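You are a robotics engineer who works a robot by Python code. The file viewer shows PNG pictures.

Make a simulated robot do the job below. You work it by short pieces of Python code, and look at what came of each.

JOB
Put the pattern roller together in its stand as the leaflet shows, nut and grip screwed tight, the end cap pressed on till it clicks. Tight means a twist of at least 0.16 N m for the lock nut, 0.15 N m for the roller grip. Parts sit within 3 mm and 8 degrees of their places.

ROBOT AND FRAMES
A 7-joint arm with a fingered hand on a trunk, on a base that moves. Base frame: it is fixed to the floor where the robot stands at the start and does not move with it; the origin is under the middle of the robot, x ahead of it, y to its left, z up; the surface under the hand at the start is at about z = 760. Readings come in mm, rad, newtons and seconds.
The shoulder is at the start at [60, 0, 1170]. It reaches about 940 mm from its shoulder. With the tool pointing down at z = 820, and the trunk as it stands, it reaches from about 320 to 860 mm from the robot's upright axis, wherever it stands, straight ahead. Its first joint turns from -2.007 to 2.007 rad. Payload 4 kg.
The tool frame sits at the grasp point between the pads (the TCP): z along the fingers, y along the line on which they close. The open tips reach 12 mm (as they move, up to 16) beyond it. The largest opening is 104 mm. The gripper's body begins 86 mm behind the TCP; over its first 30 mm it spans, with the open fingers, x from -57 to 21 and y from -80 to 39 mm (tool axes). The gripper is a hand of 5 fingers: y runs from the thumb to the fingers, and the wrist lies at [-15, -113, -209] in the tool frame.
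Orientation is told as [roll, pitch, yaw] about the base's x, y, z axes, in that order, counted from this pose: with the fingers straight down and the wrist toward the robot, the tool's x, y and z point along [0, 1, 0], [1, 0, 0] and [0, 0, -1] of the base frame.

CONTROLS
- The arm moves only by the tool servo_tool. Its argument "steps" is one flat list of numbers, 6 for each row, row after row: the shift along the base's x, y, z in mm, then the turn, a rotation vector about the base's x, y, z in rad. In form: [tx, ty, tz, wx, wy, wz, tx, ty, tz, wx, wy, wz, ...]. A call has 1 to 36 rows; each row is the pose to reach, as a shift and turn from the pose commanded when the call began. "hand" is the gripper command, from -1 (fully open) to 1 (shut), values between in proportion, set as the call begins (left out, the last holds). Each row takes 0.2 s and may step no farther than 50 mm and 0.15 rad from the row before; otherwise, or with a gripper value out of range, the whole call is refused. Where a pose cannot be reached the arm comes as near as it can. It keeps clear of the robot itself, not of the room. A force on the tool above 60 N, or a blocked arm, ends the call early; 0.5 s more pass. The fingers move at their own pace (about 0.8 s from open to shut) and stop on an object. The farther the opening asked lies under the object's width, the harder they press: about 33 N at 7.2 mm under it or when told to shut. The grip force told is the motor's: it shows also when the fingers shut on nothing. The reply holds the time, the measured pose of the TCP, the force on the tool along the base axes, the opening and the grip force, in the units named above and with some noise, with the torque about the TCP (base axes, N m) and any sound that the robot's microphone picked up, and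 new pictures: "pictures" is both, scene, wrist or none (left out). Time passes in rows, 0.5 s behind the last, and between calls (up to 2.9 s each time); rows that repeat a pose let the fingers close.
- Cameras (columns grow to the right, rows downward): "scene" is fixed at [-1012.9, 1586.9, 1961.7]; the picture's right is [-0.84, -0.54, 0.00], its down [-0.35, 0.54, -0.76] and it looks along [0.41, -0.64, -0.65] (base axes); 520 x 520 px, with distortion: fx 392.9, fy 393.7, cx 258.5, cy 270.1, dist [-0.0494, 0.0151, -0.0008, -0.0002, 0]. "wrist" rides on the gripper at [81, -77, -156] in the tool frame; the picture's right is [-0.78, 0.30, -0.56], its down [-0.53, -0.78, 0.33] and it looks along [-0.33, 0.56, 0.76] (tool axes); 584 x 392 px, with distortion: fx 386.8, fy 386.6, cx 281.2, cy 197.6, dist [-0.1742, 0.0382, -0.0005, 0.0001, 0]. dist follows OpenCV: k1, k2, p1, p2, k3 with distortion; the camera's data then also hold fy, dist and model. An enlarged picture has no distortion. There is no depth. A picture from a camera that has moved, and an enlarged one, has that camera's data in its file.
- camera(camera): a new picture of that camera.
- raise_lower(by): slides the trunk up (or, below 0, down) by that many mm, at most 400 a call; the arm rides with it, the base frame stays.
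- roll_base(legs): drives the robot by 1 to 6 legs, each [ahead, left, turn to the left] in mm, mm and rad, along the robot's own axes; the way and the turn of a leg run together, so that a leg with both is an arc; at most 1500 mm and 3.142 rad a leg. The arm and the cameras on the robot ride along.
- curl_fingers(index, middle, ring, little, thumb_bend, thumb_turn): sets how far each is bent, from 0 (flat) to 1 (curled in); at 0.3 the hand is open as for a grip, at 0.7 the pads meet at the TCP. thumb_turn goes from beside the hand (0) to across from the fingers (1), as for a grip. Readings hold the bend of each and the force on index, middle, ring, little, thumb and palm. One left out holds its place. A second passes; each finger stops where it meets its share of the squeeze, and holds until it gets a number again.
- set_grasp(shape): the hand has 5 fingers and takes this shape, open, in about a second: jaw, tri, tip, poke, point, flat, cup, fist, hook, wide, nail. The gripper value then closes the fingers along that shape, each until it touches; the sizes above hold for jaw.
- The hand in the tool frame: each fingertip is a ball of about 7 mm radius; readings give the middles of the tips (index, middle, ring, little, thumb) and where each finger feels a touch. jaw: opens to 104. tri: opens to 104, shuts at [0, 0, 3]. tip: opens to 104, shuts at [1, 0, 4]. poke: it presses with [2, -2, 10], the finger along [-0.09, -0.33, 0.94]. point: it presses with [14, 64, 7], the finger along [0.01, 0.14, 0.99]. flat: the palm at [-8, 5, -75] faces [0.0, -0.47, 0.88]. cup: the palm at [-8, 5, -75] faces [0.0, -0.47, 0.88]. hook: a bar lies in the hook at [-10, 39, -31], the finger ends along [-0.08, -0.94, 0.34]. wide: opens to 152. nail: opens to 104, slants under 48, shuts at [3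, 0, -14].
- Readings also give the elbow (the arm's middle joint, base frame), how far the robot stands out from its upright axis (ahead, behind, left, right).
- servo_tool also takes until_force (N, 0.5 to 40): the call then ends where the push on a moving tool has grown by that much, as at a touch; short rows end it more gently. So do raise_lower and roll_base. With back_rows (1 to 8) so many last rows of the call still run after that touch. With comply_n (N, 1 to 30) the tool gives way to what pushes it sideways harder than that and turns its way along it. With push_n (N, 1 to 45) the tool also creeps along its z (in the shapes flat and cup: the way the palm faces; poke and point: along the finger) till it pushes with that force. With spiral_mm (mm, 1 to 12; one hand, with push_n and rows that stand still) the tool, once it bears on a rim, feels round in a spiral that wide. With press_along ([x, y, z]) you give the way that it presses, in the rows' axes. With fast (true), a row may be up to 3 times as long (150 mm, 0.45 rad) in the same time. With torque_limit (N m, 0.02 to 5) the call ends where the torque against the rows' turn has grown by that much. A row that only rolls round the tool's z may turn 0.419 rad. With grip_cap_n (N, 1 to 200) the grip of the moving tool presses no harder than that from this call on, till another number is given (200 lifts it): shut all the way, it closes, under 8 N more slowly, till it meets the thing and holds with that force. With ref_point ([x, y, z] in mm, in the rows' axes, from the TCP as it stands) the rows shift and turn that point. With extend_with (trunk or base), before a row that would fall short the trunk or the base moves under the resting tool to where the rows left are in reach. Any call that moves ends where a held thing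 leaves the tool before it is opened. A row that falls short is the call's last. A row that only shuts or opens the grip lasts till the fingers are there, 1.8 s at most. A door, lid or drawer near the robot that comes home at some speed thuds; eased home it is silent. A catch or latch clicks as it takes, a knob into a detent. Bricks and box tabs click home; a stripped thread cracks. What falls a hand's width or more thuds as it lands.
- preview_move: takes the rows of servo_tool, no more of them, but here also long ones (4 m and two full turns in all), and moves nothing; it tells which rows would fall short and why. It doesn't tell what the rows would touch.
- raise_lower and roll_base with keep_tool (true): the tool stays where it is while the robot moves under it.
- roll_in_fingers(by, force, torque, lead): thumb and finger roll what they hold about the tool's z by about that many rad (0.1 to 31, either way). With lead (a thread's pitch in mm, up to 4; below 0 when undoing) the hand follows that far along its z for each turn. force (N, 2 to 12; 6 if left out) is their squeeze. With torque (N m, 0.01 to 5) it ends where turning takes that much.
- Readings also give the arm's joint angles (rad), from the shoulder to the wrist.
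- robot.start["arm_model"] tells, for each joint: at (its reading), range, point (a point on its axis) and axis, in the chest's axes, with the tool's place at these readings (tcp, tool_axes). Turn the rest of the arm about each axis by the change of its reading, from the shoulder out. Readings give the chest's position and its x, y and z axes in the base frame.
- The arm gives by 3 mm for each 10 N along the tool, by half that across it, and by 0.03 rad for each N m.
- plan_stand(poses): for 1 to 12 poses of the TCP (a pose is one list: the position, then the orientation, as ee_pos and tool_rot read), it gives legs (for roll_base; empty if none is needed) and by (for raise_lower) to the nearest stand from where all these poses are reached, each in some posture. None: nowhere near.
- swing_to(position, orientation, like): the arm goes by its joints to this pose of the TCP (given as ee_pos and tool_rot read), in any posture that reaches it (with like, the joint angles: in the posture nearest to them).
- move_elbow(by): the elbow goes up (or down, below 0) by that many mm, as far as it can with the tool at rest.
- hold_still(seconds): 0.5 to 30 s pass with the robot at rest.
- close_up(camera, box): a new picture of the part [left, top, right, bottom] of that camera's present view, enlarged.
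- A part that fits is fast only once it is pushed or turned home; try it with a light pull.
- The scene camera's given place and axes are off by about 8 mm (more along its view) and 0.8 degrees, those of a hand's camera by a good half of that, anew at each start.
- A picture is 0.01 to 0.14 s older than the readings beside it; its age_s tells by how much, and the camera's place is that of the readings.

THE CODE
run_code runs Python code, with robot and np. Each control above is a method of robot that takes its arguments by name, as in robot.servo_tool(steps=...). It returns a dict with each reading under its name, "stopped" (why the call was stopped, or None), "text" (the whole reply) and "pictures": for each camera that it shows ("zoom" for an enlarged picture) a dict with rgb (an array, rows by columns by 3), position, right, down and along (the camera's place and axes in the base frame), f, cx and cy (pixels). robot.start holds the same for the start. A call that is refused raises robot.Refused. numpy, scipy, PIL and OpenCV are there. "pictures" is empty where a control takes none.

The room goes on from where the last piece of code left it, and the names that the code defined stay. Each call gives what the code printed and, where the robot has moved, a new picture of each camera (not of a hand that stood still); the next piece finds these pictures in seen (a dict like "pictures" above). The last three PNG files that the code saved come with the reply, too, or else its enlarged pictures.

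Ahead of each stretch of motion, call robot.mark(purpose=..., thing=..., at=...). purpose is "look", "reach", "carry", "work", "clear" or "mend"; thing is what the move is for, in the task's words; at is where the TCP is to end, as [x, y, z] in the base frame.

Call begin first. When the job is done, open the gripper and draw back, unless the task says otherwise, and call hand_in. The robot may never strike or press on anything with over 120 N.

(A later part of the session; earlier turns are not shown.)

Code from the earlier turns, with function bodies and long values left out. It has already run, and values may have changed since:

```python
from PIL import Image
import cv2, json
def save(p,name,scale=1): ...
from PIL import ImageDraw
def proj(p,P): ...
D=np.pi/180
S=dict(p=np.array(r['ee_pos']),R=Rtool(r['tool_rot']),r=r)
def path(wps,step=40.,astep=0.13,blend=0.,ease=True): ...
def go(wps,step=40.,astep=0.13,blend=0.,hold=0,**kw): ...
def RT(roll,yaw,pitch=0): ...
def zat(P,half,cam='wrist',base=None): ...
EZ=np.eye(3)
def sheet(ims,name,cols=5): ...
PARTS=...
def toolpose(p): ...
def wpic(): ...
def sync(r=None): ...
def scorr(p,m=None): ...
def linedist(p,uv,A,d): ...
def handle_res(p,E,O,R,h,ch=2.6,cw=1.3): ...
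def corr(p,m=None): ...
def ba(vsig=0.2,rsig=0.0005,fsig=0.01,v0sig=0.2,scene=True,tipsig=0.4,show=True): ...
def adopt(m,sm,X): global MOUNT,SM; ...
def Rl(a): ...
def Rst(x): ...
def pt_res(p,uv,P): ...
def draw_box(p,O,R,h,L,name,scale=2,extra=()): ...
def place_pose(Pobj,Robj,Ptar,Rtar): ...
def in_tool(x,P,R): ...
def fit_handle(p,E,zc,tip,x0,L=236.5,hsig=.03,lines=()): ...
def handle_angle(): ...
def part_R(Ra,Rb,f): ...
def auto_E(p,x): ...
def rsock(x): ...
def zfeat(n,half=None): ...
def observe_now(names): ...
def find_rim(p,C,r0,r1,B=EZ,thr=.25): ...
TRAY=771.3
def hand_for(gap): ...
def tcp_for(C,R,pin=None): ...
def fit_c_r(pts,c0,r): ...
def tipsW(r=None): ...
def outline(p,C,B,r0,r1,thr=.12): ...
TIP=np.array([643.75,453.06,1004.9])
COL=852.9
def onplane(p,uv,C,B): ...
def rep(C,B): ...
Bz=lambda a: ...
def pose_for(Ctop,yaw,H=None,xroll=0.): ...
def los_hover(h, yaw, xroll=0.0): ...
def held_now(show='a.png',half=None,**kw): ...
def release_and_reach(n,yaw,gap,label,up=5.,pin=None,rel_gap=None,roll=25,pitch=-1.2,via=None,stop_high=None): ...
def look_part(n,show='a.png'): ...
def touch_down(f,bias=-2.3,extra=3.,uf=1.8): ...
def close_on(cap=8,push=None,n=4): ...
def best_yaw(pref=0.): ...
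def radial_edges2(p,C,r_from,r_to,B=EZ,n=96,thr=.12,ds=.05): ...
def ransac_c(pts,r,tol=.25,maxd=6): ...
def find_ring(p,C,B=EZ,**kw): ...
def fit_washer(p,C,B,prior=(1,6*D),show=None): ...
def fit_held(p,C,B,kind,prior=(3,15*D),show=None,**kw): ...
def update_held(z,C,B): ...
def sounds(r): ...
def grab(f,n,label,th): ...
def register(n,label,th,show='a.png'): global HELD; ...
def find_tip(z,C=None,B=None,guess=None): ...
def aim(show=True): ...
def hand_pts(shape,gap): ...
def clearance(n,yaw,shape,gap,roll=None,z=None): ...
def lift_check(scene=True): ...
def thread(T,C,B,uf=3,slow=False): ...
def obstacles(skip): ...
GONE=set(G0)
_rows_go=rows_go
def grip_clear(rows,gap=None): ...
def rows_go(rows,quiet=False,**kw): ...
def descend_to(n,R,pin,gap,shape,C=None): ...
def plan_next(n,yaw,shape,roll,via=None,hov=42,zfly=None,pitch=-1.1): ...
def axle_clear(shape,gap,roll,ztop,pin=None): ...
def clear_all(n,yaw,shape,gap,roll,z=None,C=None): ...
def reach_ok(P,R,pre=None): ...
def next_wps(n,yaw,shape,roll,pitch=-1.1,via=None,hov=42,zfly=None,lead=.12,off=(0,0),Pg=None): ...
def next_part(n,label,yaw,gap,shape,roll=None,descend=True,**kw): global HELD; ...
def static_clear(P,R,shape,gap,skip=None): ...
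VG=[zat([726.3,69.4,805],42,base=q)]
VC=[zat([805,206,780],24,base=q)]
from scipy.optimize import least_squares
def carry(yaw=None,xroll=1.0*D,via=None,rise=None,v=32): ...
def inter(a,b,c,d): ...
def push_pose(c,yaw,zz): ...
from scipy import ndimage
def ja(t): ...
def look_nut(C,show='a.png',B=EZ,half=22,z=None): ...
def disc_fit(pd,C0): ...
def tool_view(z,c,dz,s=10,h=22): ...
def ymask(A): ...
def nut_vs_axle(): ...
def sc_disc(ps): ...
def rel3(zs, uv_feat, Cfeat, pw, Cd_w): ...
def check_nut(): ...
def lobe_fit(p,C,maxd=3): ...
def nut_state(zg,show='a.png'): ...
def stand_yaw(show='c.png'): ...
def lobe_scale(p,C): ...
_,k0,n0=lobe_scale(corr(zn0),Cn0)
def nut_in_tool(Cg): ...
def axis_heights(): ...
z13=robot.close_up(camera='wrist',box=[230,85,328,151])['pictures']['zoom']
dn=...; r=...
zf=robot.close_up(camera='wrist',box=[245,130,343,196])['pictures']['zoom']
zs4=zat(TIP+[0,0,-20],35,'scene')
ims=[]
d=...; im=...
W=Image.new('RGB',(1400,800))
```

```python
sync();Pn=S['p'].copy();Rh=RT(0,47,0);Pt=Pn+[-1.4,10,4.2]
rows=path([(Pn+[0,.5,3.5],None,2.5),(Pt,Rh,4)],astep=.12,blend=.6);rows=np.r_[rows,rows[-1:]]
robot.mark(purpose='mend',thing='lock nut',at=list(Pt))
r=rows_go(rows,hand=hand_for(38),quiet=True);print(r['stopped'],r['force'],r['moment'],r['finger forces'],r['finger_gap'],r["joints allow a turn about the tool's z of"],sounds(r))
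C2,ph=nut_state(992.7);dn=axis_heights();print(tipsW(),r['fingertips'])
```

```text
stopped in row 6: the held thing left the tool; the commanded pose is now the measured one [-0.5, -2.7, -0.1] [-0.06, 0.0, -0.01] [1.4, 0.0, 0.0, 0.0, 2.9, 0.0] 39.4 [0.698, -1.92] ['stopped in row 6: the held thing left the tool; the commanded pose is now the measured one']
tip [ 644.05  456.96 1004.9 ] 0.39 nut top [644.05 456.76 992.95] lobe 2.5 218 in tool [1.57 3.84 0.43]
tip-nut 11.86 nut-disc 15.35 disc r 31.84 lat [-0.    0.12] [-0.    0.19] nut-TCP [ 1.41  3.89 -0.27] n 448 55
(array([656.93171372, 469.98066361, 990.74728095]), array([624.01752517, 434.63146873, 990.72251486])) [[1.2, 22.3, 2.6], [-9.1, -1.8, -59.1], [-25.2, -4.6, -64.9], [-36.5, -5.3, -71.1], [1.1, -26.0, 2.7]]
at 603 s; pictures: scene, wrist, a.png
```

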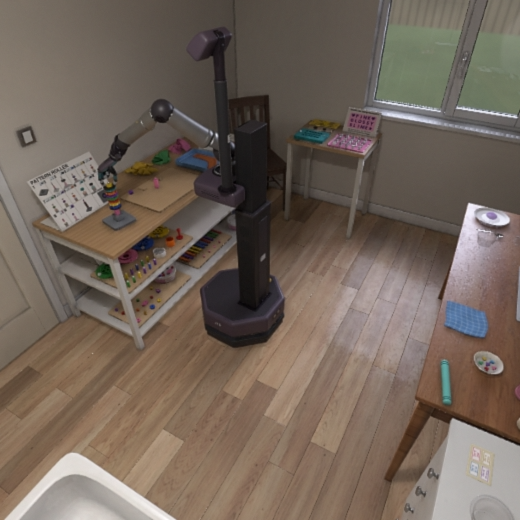

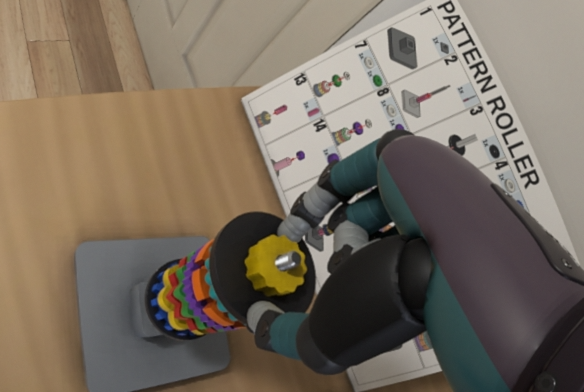

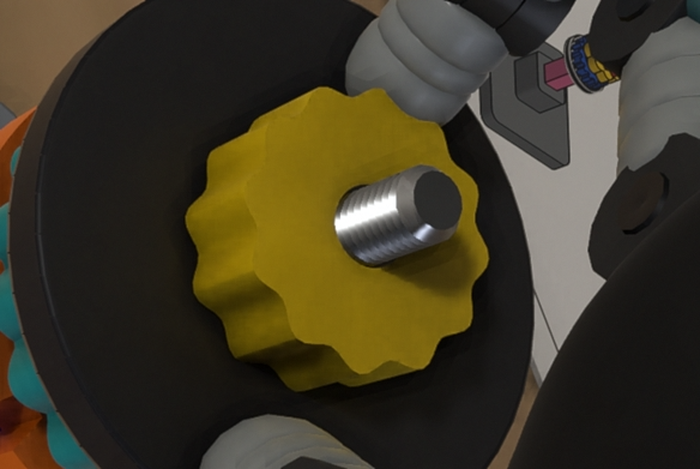

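```python
print(r['text'])
zs4=zat(TIP+[0,0,-5],35,'scene');Image.fromarray(zs4['rgb']).crop((100,60,420,400)).resize((960,1020),Image.BICUBIC).save('c.png')
q=wpic();print(toolpose(q)[0])
```

```text
time: 603.4
ee_pos: [642.4, 453.1, 995.0]
tool_rot: [-0.003, 0.003, 0.821]
force: [-0.5, -2.7, -0.1]
moment: [-0.06, 0.0, -0.01]
finger_gap: 39.4
grip_force: 8.3
shape: tip
bend: [0.58, 1.0, 1.0, 1.0, 0.54, 1.0]
finger forces: [1.4, 0.0, 0.0, 0.0, 2.9, 0.0]
fingertips: [[1.2, 22.3, 2.6], [-9.1, -1.8, -59.1], [-25.2, -4.6, -64.9], [-36.5, -5.3, -71.1], [1.1, -26.0, 2.7]]
touch: [[2.8, 17.5, 3.0], -, -, -, [-2.7, -28.1, 10.6]]
joint angles: [-0.93, 0.873, -0.707, 1.508, -1.747, -0.648, 1.833]
elbow: [280.1, 346.3, 1396.0]
joints allow a turn about the tool's z of: [0.698, -1.92]
trunk travel left (down, up): [-750.0, 240.0]
robot x, y, heading: [64.5, 128.2, 0.002]
stands out: [643.0, 276.0, 369.0, 276.0]
chest position: [61.8, 131.7, 1168.9]
chest axes: [[1.0, 0.0, -0.0015], [0.0, 1.0, -0.0016], [0.0015, 0.0016, 1.0]]
stopped in row 6: the held thing left the tool; the commanded pose is now the measured one
[642.57606489 452.87954452 993.38490727]
at 603 s; pictures: c.png
```

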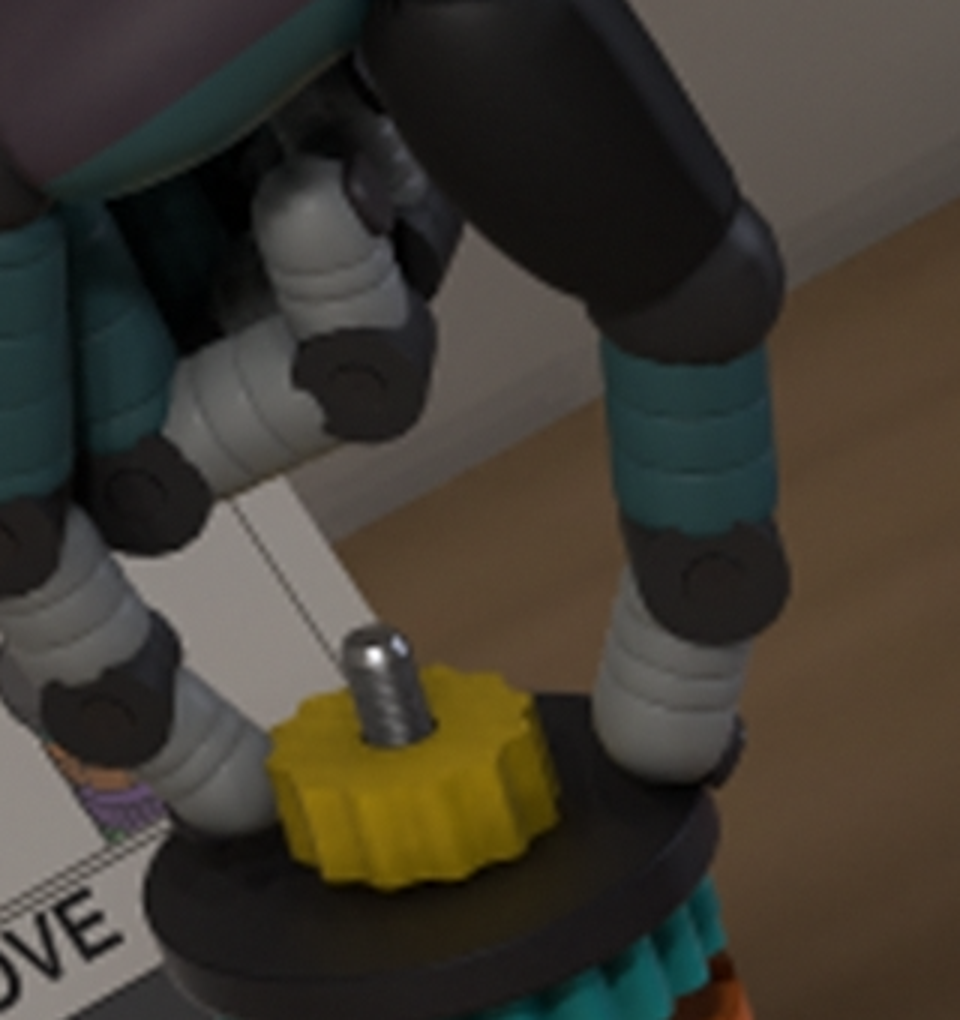

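```python
robot.mark(purpose='mend',thing='lock nut',at=list(toolpose(wpic())[0]+[1.2,0,0]))
r=rows_go([[.4,0,0,0,0,0],[1.2,0,0,0,0,0],[1.2,0,0,0,0,0]],hand=hand_for(50),quiet=True);print(r['stopped'],r['force'],r['moment'],r['finger forces'],r['finger_gap'],sounds(r))
C2,ph=nut_state(992.7);dn=axis_heights();print(r['fingertips'])
zs4=zat(TIP+[0,0,-5],35,'scene');Image.fromarray(zs4['rgb']).crop((100,60,420,400)).resize((960,1020),Image.BICUBIC).save('c.png')
```

```text
None [0.0, 0.5, -0.6] [0.01, 0.0, 0.0] [0.0, 0.0, 0.0, 0.1, 0.0, 0.0] 50.2 []
tip [ 643.75  454.41 1004.9 ] 0.4 nut top [643.75 454.37 992.86] lobe 2.0 234 in tool [-1.16  0.41  0.33]
tip-nut 11.79 nut-disc 14.9 disc r 31.7 lat [0.   0.04] [0.   0.07] nut-TCP [ 0.4  -0.5   0.83] n 452 102
[[0.0, 31.7, 4.1], [-9.9, -4.5, -47.7], [-24.7, -6.8, -56.5], [-36.3, -8.0, -62.2], [-0.3, -33.1, 3.3]]
at 604 s; pictures: scene, wrist, a.png, c.png
```

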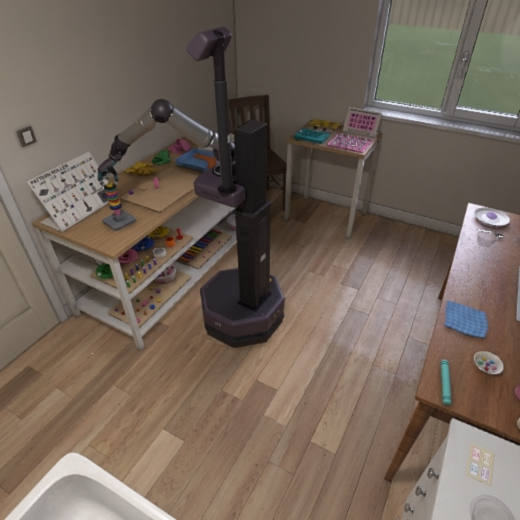

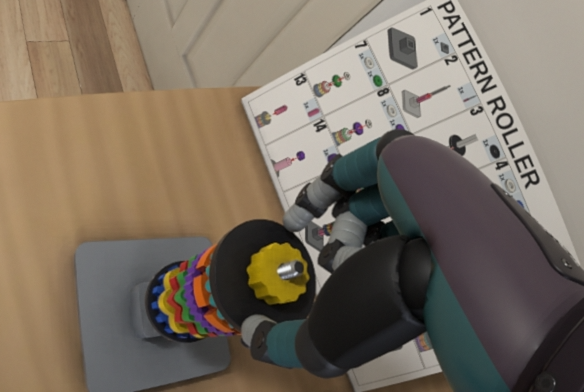

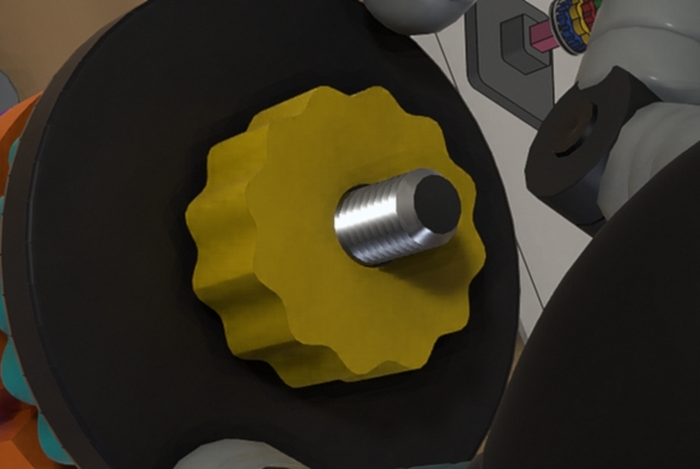

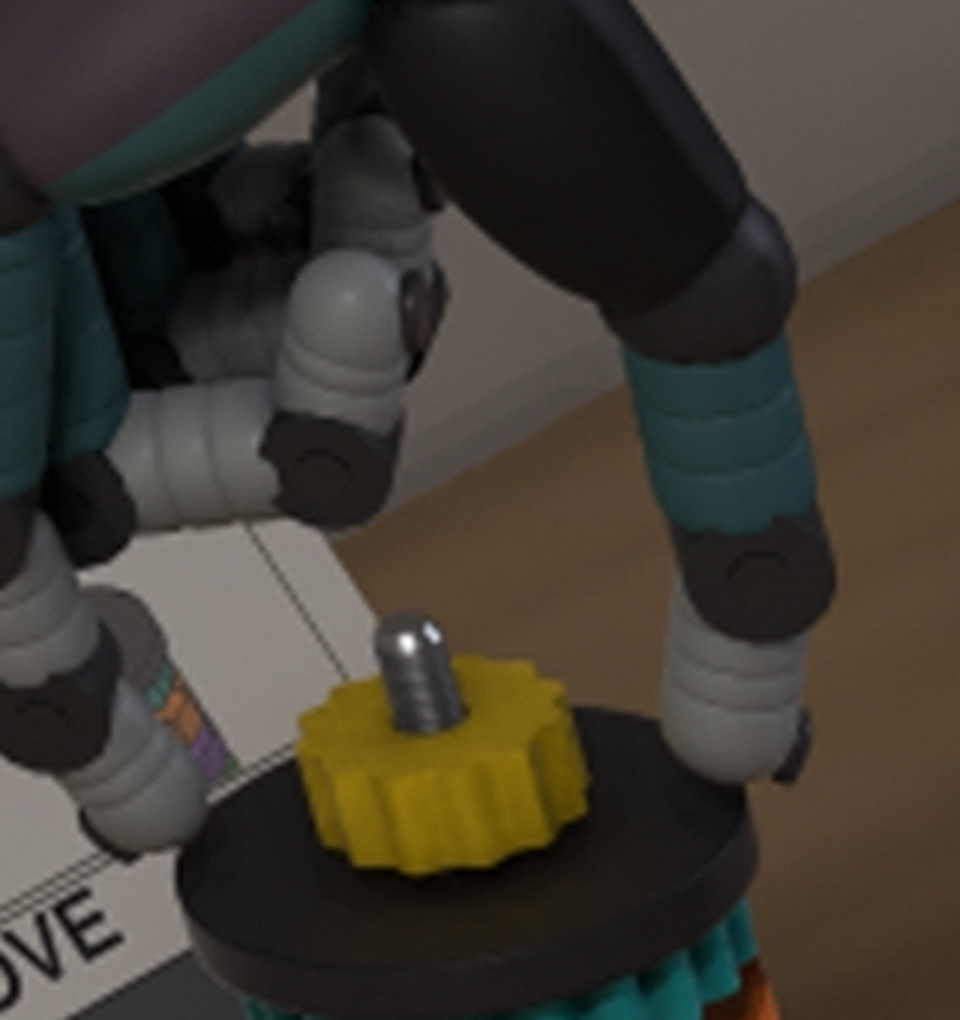

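```python
robot.mark(purpose='work',thing='lock nut',at=list(toolpose(wpic())[0]+[.3,-.4,.6]))
r=rows_go([[.3,-.4,.6,0,0,0]]*6,hand=1,grip_cap_n=15,quiet=True)
def show(r): print(r['time'],r['stopped'] and r['stopped'][:70],'F',r['force'],'M',r['moment'],'gap',r['finger_gap'],r['finger forces'],'tips',r['fingertips'][0],r['fingertips'][4],'touch',r.get('touch') and (r['touch'][0],r['touch'][4]),'yaw',round(r['tool_rot'][2]/D,1),sounds(r)[1 if r['stopped'] else 0:])
show(r);C2,ph=nut_state(992.7)
```

```text
606.9 None F [0.5, 0.7, 0.0] M [0.02, -0.01, -0.03] gap 22.2 [14.0, 0.0, 0.0, 0.0, 13.8, 0.0] tips [-0.2, 17.7, 3.1] [0.5, -20.0, 3.8] touch ([-0.3, 13.5, 3.7], [0.1, -15.3, 2.7]) yaw 47.0 []
tip [ 643.75  454.26 1004.9 ] 0.39 nut top [643.75 454.36 992.83] lobe 3.2 152 in tool [-0.53  0.4   0.81]
at 607 s; pictures: scene, wrist, a.png
```

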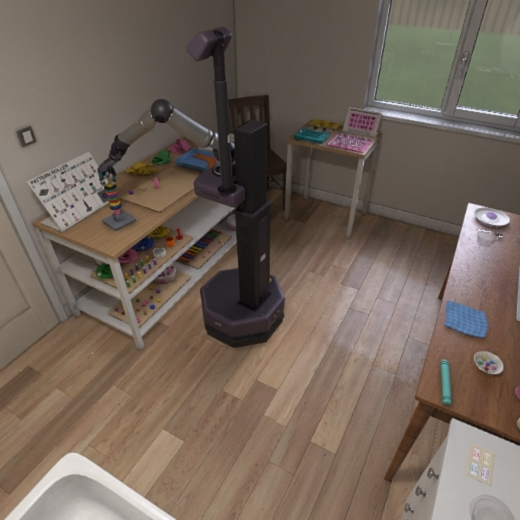

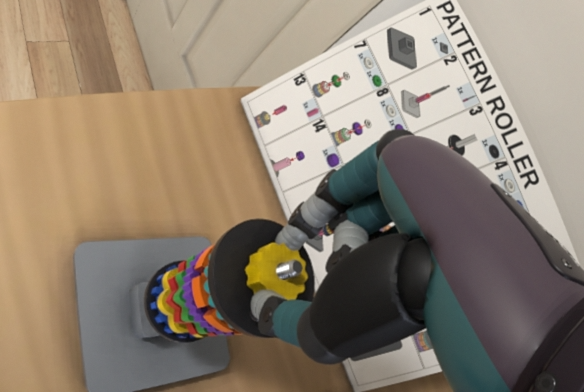

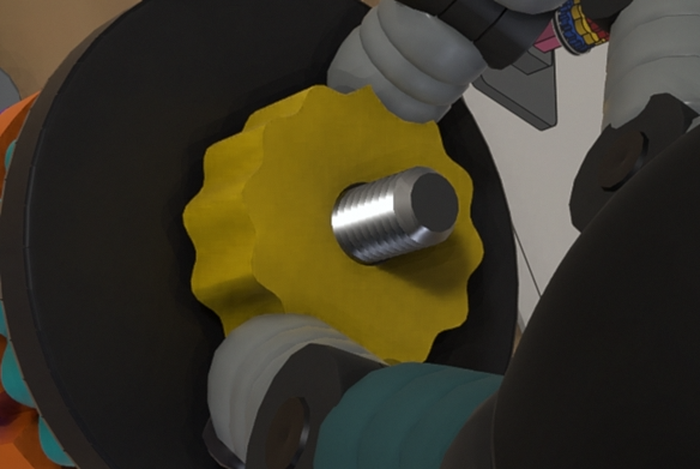

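```python
r=rows_go([[0,0,0,0,0,-.03*k] for k in range(1,19)],torque_limit=.22,quiet=True);show(r)
C2,ph=nut_state(992.7)
```

```text
610.2 stopped in row 11: the torque grew by the amount asked; the commanded  F [0.4, 1.6, 0.1] M [0.03, 0.0, 0.24] gap 21.1 [16.1, 0.0, 0.1, 0.0, 14.6, 0.0] tips [0.9, 16.6, 4.2] [-3.4, -19.9, 2.9] touch ([0.0, 13.6, 3.4], [-1.9, -15.0, 3.3]) yaw 30.1 []
tip [ 645.1   450.36 1004.9 ] 0.39 nut top [645.11 450.38 992.51] lobe 0.2 119 in tool [-2.66  0.79  2.54]
at 610 s; pictures: scene, wrist, a.png
```

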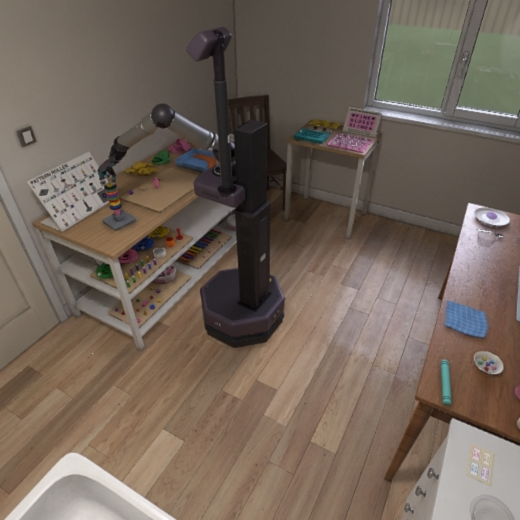

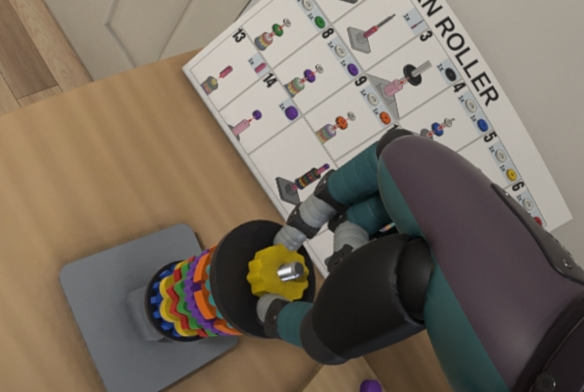

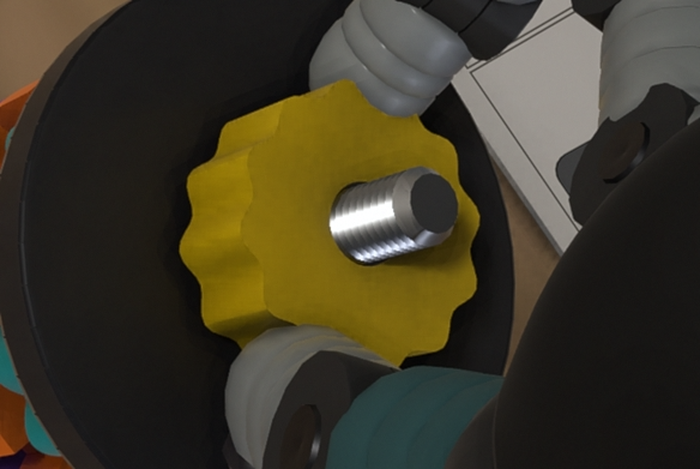

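```python
r=robot.hold_still(seconds=.5);S['r']=r;show(r);GONE.add('nut')
def pinkmask(rgb):
    A=rgb.astype(float);return ((A[...,0]-A[...,1])/(A[...,0]+5)>.36)&(A[...,2]>A[...,1]*1.05)
def grip_model(p,c,r,h,rk,hk,ax=None,z0=None):
    a=np.arange(0,6.283,.05);z0=TRAY if z0 is None else z0
    body=np.r_[np.c_[c[0]+r*np.cos(a),c[1]+r*np.sin(a),0*a+z0],np.c_[c[0]+r*np.cos(a),c[1]+r*np.sin(a),0*a+z0+h]]
    return body
from scipy.spatial import ConvexHull
def hull_dist(uv,pts):
    H=ConvexHull(uv);return (pts@H.equations[:,:2].T+H.equations[:,2]).max(1)
ims=[]
for z_ in (VG[0],VG[2],VG[3]):
    p=corr(z_);m=pinkmask(z_['rgb']);m=ndimage.binary_opening(m,iterations=1);lab,nn=ndimage.label(m);k=np.argmax(ndimage.sum(m,lab,range(1,nn+1)))+1;m=ndimage.binary_fill_holes(lab==k)
    cs=max(cv2.findContours(m.astype(np.uint8),cv2.RETR_EXTERNAL,cv2.CHAIN_APPROX_NONE)[0],key=len)[:,0].astype(float)
    f=lambda x:hull_dist(proj(p,grip_model(p,x[:2],x[2],x[3],0,0)),cs)+.5
    s=least_squares(f,[726.3,69.4,13,56],loss='cauchy',f_scale=1.);print(np.round(s.x,2),(abs(s.fun)<1).mean())
    im=Image.fromarray(z_['rgb']);d=ImageDraw.Draw(im);a=np.arange(0,6.283,.2);x=s.x
    for rr,zz_ in ((x[2],TRAY),(x[2],TRAY+x[3]),(4.6,TRAY+x[3]+9)):
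        for u_ in proj(p,np.c_[x[0]+rr*np.cos(a),x[1]+rr*np.sin(a),0*a+zz_]): d.ellipse([u_[0]-1,u_[1]-1,u_[0]+1,u_[1]+1],fill=(0,255,255))
    ims.append(im.crop((120,0,460,391)))
sheet(ims,'a.png',3)
```

```text
610.8 None F [0.7, 1.6, 1.0] M [0.02, 0.0, 0.28] gap 21.1 [16.3, 0.1, 0.0, 0.0, 15.0, 0.1] tips [0.9, 16.6, 4.2] [-3.4, -19.9, 2.9] touch ([-0.2, 12.8, 3.7], [-1.6, -15.1, 3.1]) yaw 30.3 []
[723.65  67.39  12.61  55.67] 0.9261992619926199
[724.92  68.6   12.72  55.7 ] 0.6765249537892791
[724.49  69.32  12.72  55.95] 0.852760736196319
at 611 s; pictures: scene, wrist, a.png
```

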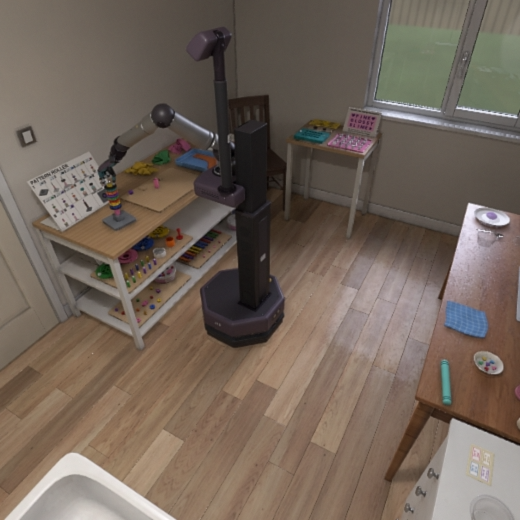

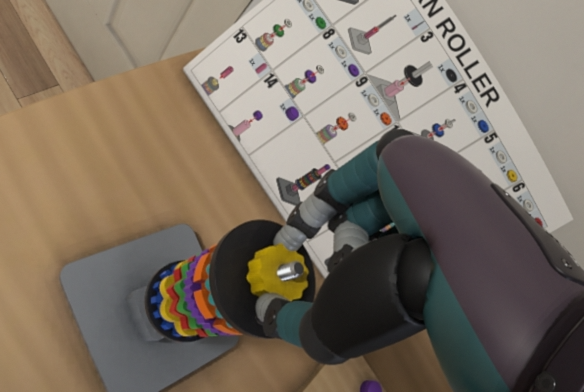

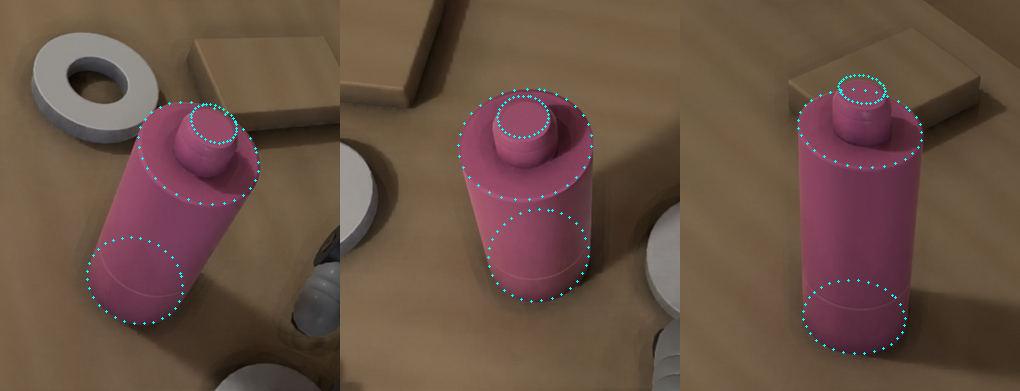

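```python
PARTS['grip']=np.array([724.5,68.6,836.1]);GH=55.8;GR=12.7
sync();R=RT(0,20,-0.4);pin=np.array([0,-.5,3.6]);Pg=tcp_for([*PARTS['grip'][:2],TRAY+GH-8],R,pin)
side=S['R'][:,0].copy();p1=S['p']-side*30+[0,0,22]
wps=[(S['p']+[0,0,5],None,4),(p1,None,20),(Pg+[-6,32,72],R,46),(Pg+[0,0,20],R,22)]
rows=np.r_[np.zeros((2,6)),path(wps,blend=1.2)];print(len(rows),grip_clear(rows,46),robot.preview_move(steps=[float(x) for x in rows.ravel()])['text'][:30])
k=2+int(np.nonzero(np.linalg.norm(rows[2:,:3],axis=1)>30)[0][0])+1
robot.mark(purpose='clear',thing='lock nut',at=list(S['p']+rows[k-1,:3]))
r=rows_go(rows[:k],hand=hand_for(46),quiet=True);HELD=None;show(r)
if not r['stopped'] and max(r['finger forces'])<1:
    rows=path(wps[2:],blend=1.2);print(grip_clear(rows))
    if grip_clear(rows)>4:
        robot.mark(purpose='reach',thing='roller grip',at=list(Pg))
        r=_rows_go(rows,quiet=True);show(r)
        zg=zat([724.5,68.6,805],42,base=wpic());save(zg,'a.png',1.3)
        zs5=zat(TIP+[0,0,-20],35,'scene');Image.fromarray(zs5['rgb']).crop((130,150,390,380)).resize((780,690),Image.BICUBIC).save('c.png')
```

```text
17 9.86928630458446 every row is in reach
fingerti
613.3 None F [-0.8, -0.3, 0.3] M [0.0, 0.0, 0.0] gap 45.8 [0.1, 0.1, 0.1, 0.1, 0.0, 0.1] tips [0.2, 30.3, 3.5] [0.0, -30.5, 3.1] touch None yaw 29.2 []
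9.771615469216343
616.2 None F [0.4, 0.2, -0.3] M [0.05, 0.02, 0.0] gap 45.8 [0.1, 0.1, 0.0, 0.0, 0.0, 0.1] tips [0.2, 30.3, 3.5] [0.0, -30.5, 3.1] touch None yaw 19.7 []
at 616 s; pictures: scene, wrist, a.png, c.png
```

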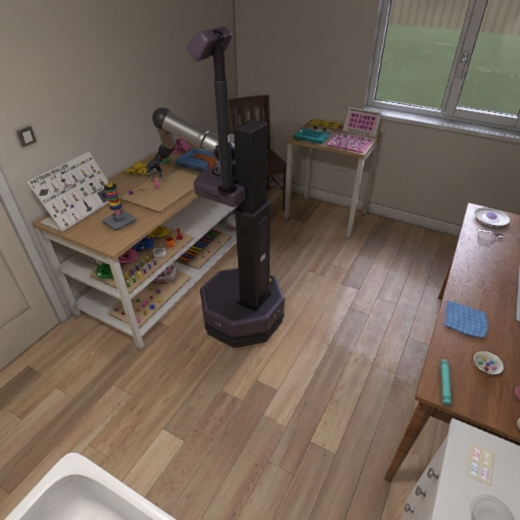

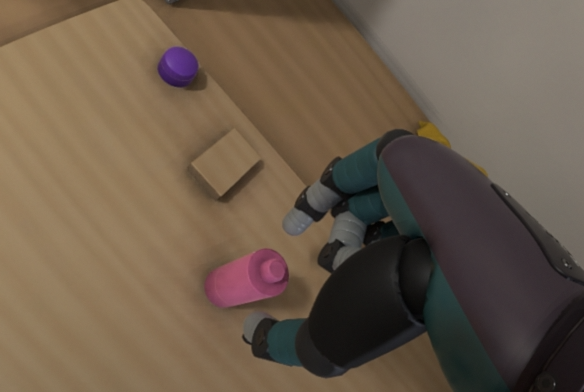

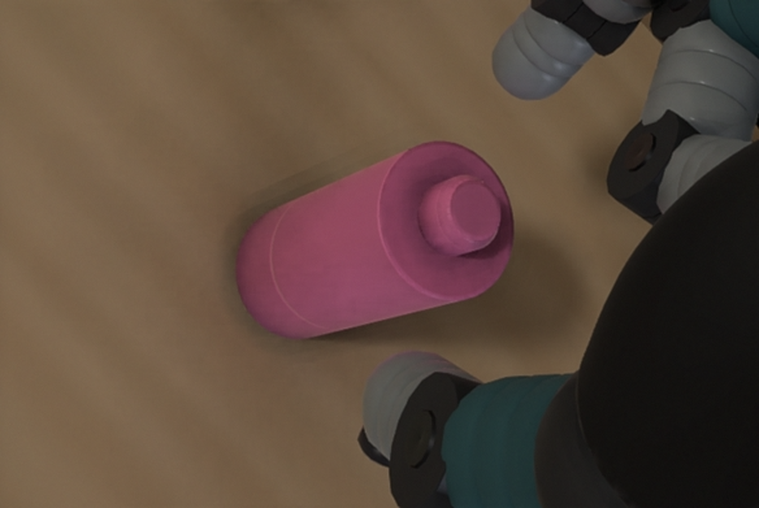

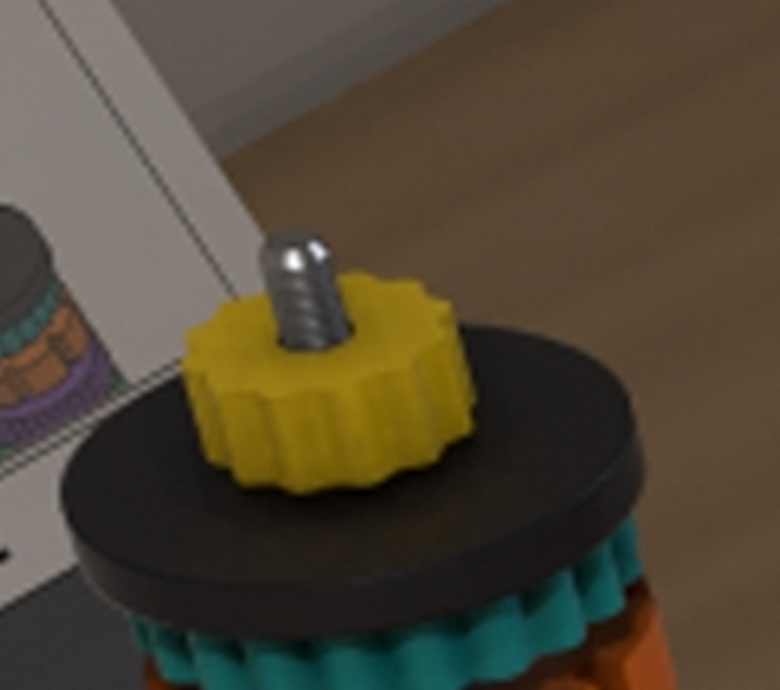

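```python
def pink_contour(z_):
    m=pinkmask(z_['rgb']);m=ndimage.binary_opening(m,iterations=1);lab,nn=ndimage.label(m);k=np.argmax(ndimage.sum(m,lab,range(1,nn+1)))+1;m=ndimage.binary_fill_holes(lab==k)
    return max(cv2.findContours(m.astype(np.uint8),cv2.RETR_EXTERNAL,cv2.CHAIN_APPROX_NONE)[0],key=len)[:,0].astype(float)
def cyl_pts(Cb,ax,r,h):
    e1=np.cross(ax,[0,1,0]);e1/=np.linalg.norm(e1);e2=np.cross(ax,e1);a=np.arange(0,6.283,.05);ring=r*(np.cos(a)[:,None]*e1+np.sin(a)[:,None]*e2)
    return np.r_[Cb+ring,Cb+ring+ax*h]
def grip_fit(z_,Cb0,tilt=False,show=None,ax0=None,r=None,h=None):
    p=corr(z_);cs=pink_contour(z_);ax0=np.array([0,0,1.]) if ax0 is None else ax0;r=r or GR;h=h or GH
    def pose(x):
        ax=ax0+(np.r_[x[3:5]/50,0] if tilt else 0);return np.array(Cb0)+x[:3],ax/np.linalg.norm(ax)
    def f(x):
        Cb,ax=pose(x);return hull_dist(proj(p,cyl_pts(Cb,ax,r,h)),cs)+.5
    x=np.full(5 if tilt else 3,.01)
    for fs in (4,1,.5): s=least_squares(f,x,loss='cauchy',f_scale=fs);x=s.x
    Cb,ax=pose(x)
    if show:
        im=Image.fromarray(z_['rgb']);d=ImageDraw.Draw(im)
        for u_ in proj(p,np.r_[cyl_pts(Cb,ax,r,h)[::4],cyl_pts(Cb+ax*(h+9),ax,4.6,0)[:126:6]]): d.ellipse([u_[0]-1,u_[1]-1,u_[0]+1,u_[1]+1],fill=(0,255,255))
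        im.save(show)
    return Cb,ax,round((abs(s.fun)<1).mean(),2)
Cb,ax,ql=grip_fit(zg,[724.5,68.6,TRAY]);print(Cb,ql)
VC.append(zat([805,206,780],24,base=wpic()))
sync();Pg=tcp_for([*Cb[:2],Cb[2]+GH-8],R,pin);print(Pg-S['p'])
GONE.add('grip')
r=go([(Pg+[0,0,4],R,9),(Pg,R,3)],blend=.8,hand=hand_for(36),quiet=True);show(r)
zg=zat([*Cb[:2],805],42,base=wpic());Cb,ax,ql=grip_fit(zg,Cb,show='a.png');P_,R_=toolpose(zg);print(Cb,ql,'top in tool',R_.T@(Cb+[0,0,GH]-P_))
```

```text
[724.11061129  69.09609923 770.66887658] 0.92
[  2.16797596   1.41461386 -18.03478343]
617.4 None F [-0.2, -0.2, 0.0] M [0.04, 0.0, 0.03] gap 37.3 [0.1, 0.0, 0.1, 0.0, 0.0, 0.0] tips [0.7, 24.7, 3.8] [0.1, -26.6, 2.5] touch None yaw 20.1 []
[725.08767437  69.44096257 771.10916958] 0.82 top in tool [ 0.54338539 -2.18138803 -3.06885673]
at 617 s; pictures: scene, wrist, a.png
```

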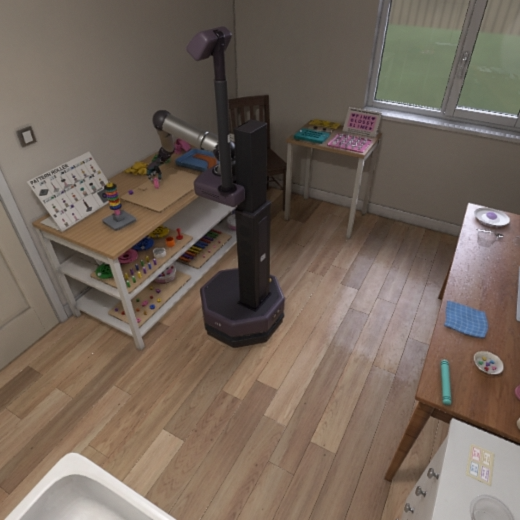

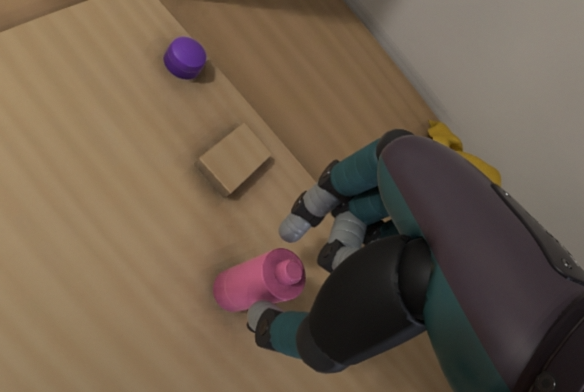

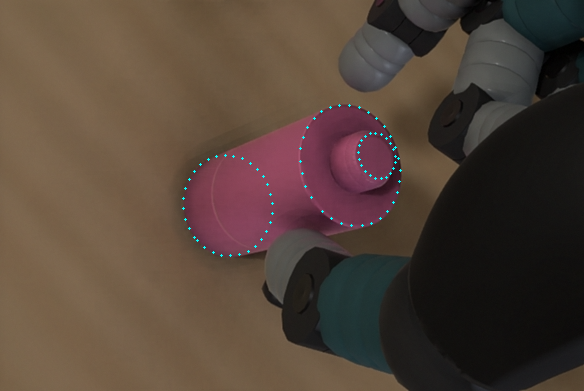

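```python
d_=R_@np.array([.2,-1.6,1.0])
r=rows_go([[*d_,0,0,0]]*5,hand=1,grip_cap_n=9,quiet=True);show(r)
if min(r['finger forces'][0],r['finger forces'][4])<6: r=robot.hold_still(seconds=.5);S['r']=r;show(r)
zg0=zat([*Cb[:2],805],42,base=wpic());Cb0,ax,ql=grip_fit(zg0,Cb,show='a.png');P_,R_=toolpose(zg0);print(Cb0,ql,'top in tool',R_.T@(Cb0+[0,0,GH]-P_))
print(grip_fit(zg0,Cb0,tilt=True))
zsg=zat([*Cb[:2],805],45,'scene');save(zsg,'b.png',1.3)
```

```text
619.0 None F [0.7, 1.3, 0.9] M [0.01, -0.01, -0.05] gap 22.9 [6.9, 0.0, 0.0, 0.0, 7.0, 0.0] tips [-1.0, 16.7, 5.1] [1.0, -19.3, 3.3] touch ([0.0, 12.2, 4.5], [2.1, -14.0, 2.6]) yaw 20.1 []
[723.66522956  69.03109235 772.73223241] 0.78 top in tool [ 1.19430437 -0.73209614 -6.16924018]
(array([724.17486068,  68.72990174, 771.30072614]), array([ 0.0139201 , -0.0034148 ,  0.99989728]), np.float64(0.76))
at 619 s; pictures: scene, wrist, a.png, b.png
```

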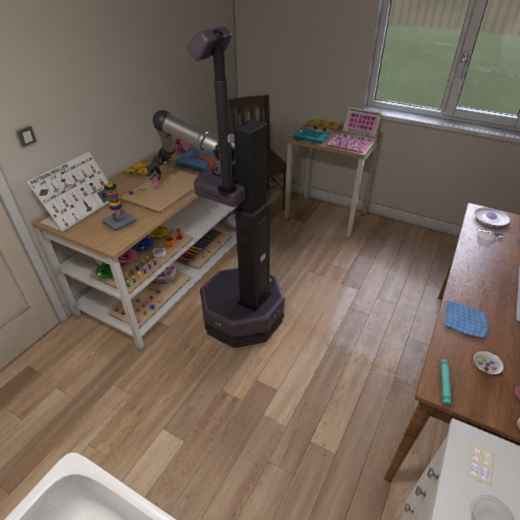

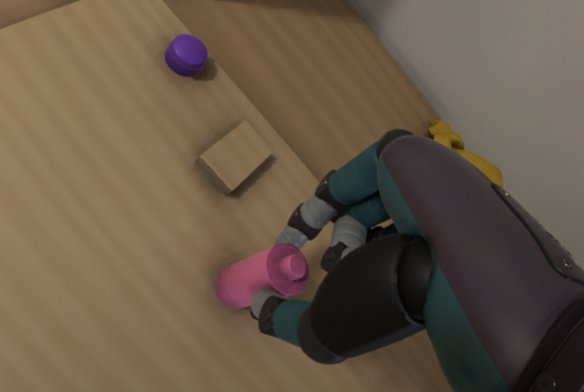

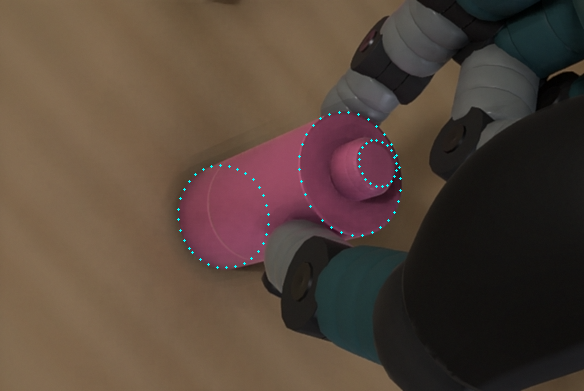

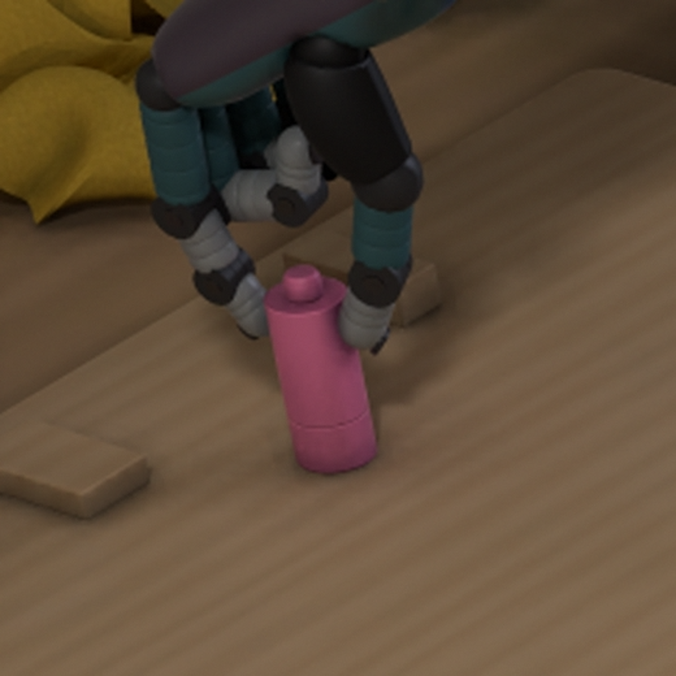

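```python
Cb0=np.array([723.9,68.9,771.8]);HELD=dict(n='roller grip',key='grip',kind='grip',c=R_.T@(Cb0-P_),B=R_.T@EZ,th=0);print(HELD['c'])
sync();Rh=Bz((47-20)*D)@HELD['B'].T;xh=Rh[:,0].copy();xh[2]=0
Ph=TIP+[0,0,8]-xh*15-Rh@HELD['c'];u3=Ph-S['p'];u3[2]=0;u3/=np.linalg.norm(u3)
wps=[(S['p']+[0,0,12],None,9),(S['p']+u3*14+[0,0,65],None,30),(Ph-u3*80+[0,0,8],Rh,42),(Ph-u3*10+[0,0,4],Rh,28),(Ph,Rh,9)]
rows=path(wps,blend=1.4);rows=np.r_[rows,rows[-1:]];pv=robot.preview_move(steps=[float(x) for x in rows.ravel()])['text'];print(len(rows),pv[:130])
if 'every row' in pv:
    robot.mark(purpose='carry',thing='roller grip',at=list(Ph))
    r=rows_go(rows,quiet=True);show(r);print(r['joint angles'],r["joints allow a turn about the tool's z of"])
    q=wpic();P_,R_=toolpose(q);Ce=P_+R_@HELD['c'];ae=R_@HELD['B'][:,2]
    zg=zat(Ce+[0,0,28],42,base=q);print('expected',Ce,ae);print(grip_fit(zg,Ce,ax0=ae));Cb,ax,ql=grip_fit(zg,Ce,tilt=True,ax0=ae,show='a.png');print(Cb,ax,ql)
    zt=zat(TIP,12,base=q);T,sc=find_tip(zt);print('tip',T,sc)
    zsg=zat(TIP+[0,0,25],45,'scene');save(zsg,'b.png',1.5)
```

```text
[ 0.85623029 -1.1103417  50.5613612 ]
18 every row is in reach
fingertips at the last pose, as now bent (base frame): [[668.0, 457.0, 1061.0], [661.0, 436.0, 1117.0], [670
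622.9 None F [-0.7, -0.1, -0.4] M [-0.01, -0.02, -0.01] gap 22.8 [7.1, 0.1, 0.0, 0.0, 7.2, 0.1] tips [-1.0, 16.7, 5.1] [-0.4, -18.8, 4.3] touch ([-0.3, 12.7, 4.3], [-0.4, -12.8, 2.8]) yaw 47.0 []
[-0.958, 0.805, -0.829, 1.445, -1.862, -0.777, 1.965] [0.698, -1.745]
expected [ 655.69924111  444.43482697 1014.36154207] [-0.00686521  0.00362981  0.99996985]
(array([ 656.26478865,  444.38866709, 1014.74858004]), array([-0.00686521,  0.00362981,  0.99996985]), np.float64(0.6))
[ 656.24489686  444.13653146 1014.66442174] [-0.00365612  0.010968    0.99993317] 0.72
tip [ 644.05  453.66 1004.9 ] 0.3892126401265462
at 623 s; pictures: scene, wrist, a.png, b.png
```

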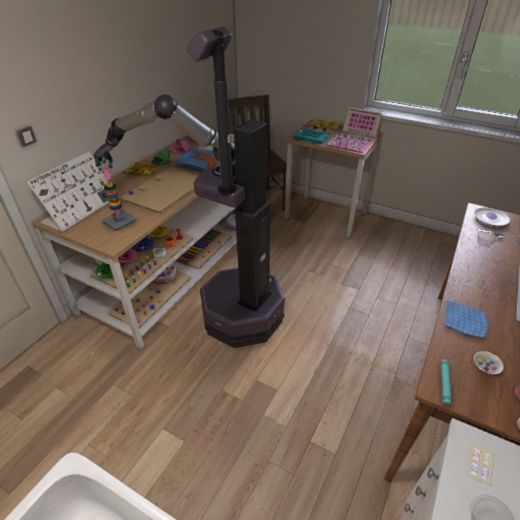

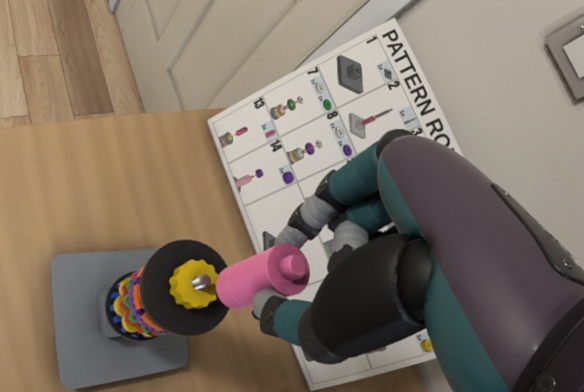

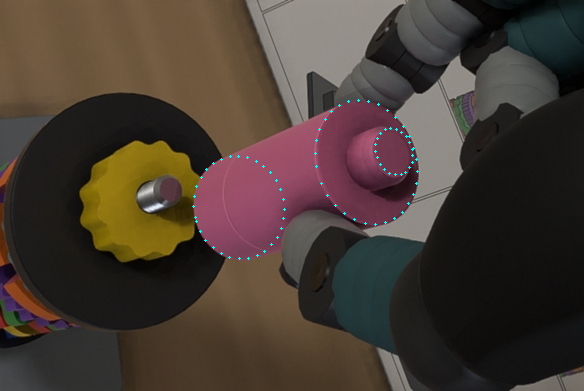

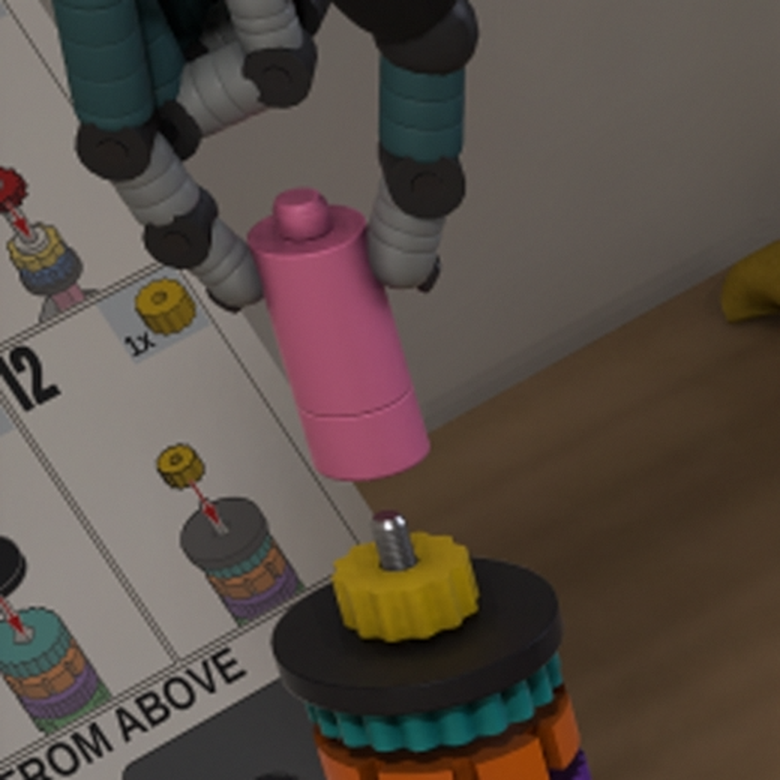

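```python
def check_grip(show='b.png'):
    q=wpic();P_,R_=toolpose(q);Ce=P_+R_@HELD['c'];ae=R_@HELD['B'][:,2]
    zg=zat(Ce+[0,0,28],42,base=q);Cb,ax,ql=grip_fit(zg,Ce,tilt=True,ax0=ae,show='a.png')
    zd=zat([*TIP[:2],977.9],42,base=q);pd=corr(zd);Cd,nd,rd,Cd2=disc_fit(pd,[*TIP[:2],977.9])
    zs=zat(TIP+[0,0,20],45,'scene');ps=scorr(zs);cs=pink_contour(zs);e1=ps['right'];e2=ps['down']
    f=lambda x:hull_dist(proj(ps,cyl_pts(Cb+e1*x[0]+e2*x[1],ax,GR,GH)),cs)+.5
    x=np.array([.01,.01])
    for fs in (4,1,.5): s=least_squares(f,x,loss='cauchy',f_scale=fs);x=s.x
    uvb=proj(ps,Cb+e1*x[0]+e2*x[1]);Cd3,Cs=rel3(zs,uvb,Cb,pd,Cd)
    if show: save(zs,show,1.3)
    print('bottom',np.round(Cb,2),'ax',np.round(ax[:2]/D,1),ql,round((abs(s.fun)<1).mean(),2),'disc',np.round(Cd,2),nd,round(rd,2),'-> both',np.round(Cd3-Cb,2),'wrist',np.round(Cd-Cb,2))
    return Cd3-Cb,Cd,ax
d3,Cd,ax=check_grip();TDg=T-Cd;print('tip-disc',TDg)
zN=zat([*T[:2],988],24,base=q);pN=corr(zN);C_,k_,n_=lobe_scale(pN,lobe_fit(pN,[*T[:2],993.])[0]);Cn_=pN['position']+(C_-pN['position'])*k0/k_;print('nut by scale',Cn_,n_,Cn_+[0,0,11.8]-Cb,'| tip',T-Cb,'| both',d3+TDg)
```

```text
scene disc [644.2  453.01 977.9 ] 96 depth fix [-1.61] res px [-0.53 -0.04]
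bottom [ 656.28  444.14 1014.58] ax [-0.2  0.6] 0.73 0.82 disc [643.95 453.82 977.9 ] 116 32.05 -> both [-12.96   9.63 -35.21] wrist [-12.33   9.68 -36.68]
tip-disc [ 0.1046253  -0.16464219 27.        ]
nut by scale [642.72702425 453.62453611 995.98863196] 462 [-13.5178726    9.48800465  -6.87578978] | tip [-12.19489686   9.52346854  -9.76442174] | both [-12.86021807   9.46675912  -8.20888357]
at 623 s; pictures: a.png, b.png
```

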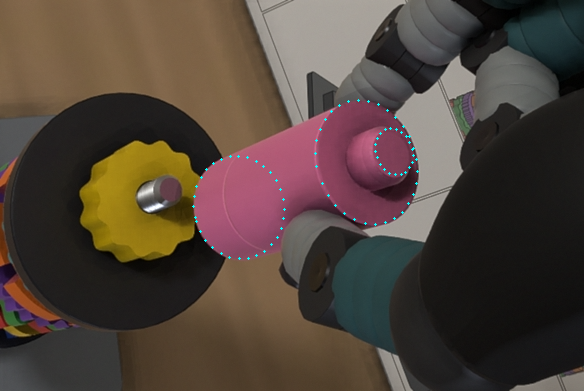

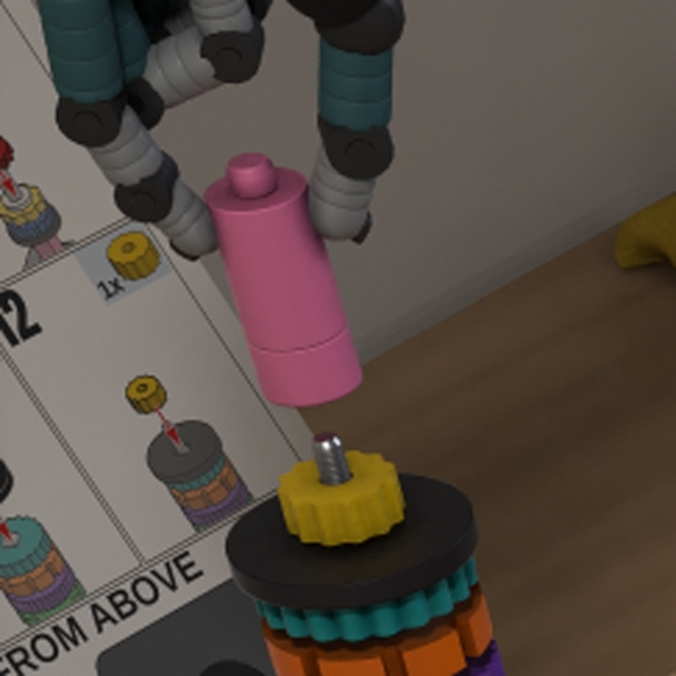

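```python
dd=np.array([-12.9,9.5,-5.5])
robot.mark(purpose='carry',thing='roller grip',at=list(toolpose(wpic())[0]+dd))
r=rows_go([[*(dd*[k,k,k*k]),0,0,0] for k in (.25,.6,.88,1,1)],quiet=True);show(r)
d3,Cd,ax=check_grip();print('to tip',d3+TDg)
```

```text
624.2 None F [0.6, 0.9, -1.0] M [0.0, -0.01, -0.03] gap 22.8 [7.1, 0.0, 0.1, 0.0, 7.2, 0.0] tips [-1.0, 16.7, 5.1] [-0.4, -18.8, 4.3] touch ([0.6, 11.8, 3.5], [-0.4, -13.5, 2.8]) yaw 47.0 []
scene disc [644.25 452.97 977.9 ] 96 depth fix [-0.29] res px [0.99 0.1 ]
bottom [ 642.9   452.51 1007.65] ax [-0.3  0.7] 0.68 0.77 disc [642.57 452.73 977.9 ] 153 31.86 -> both [ -0.45   0.22 -29.49] wrist [ -0.32   0.22 -29.75]
to tip [-0.34455954  0.05817287 -2.48767349]
at 624 s; pictures: scene, wrist, a.png, b.png
```

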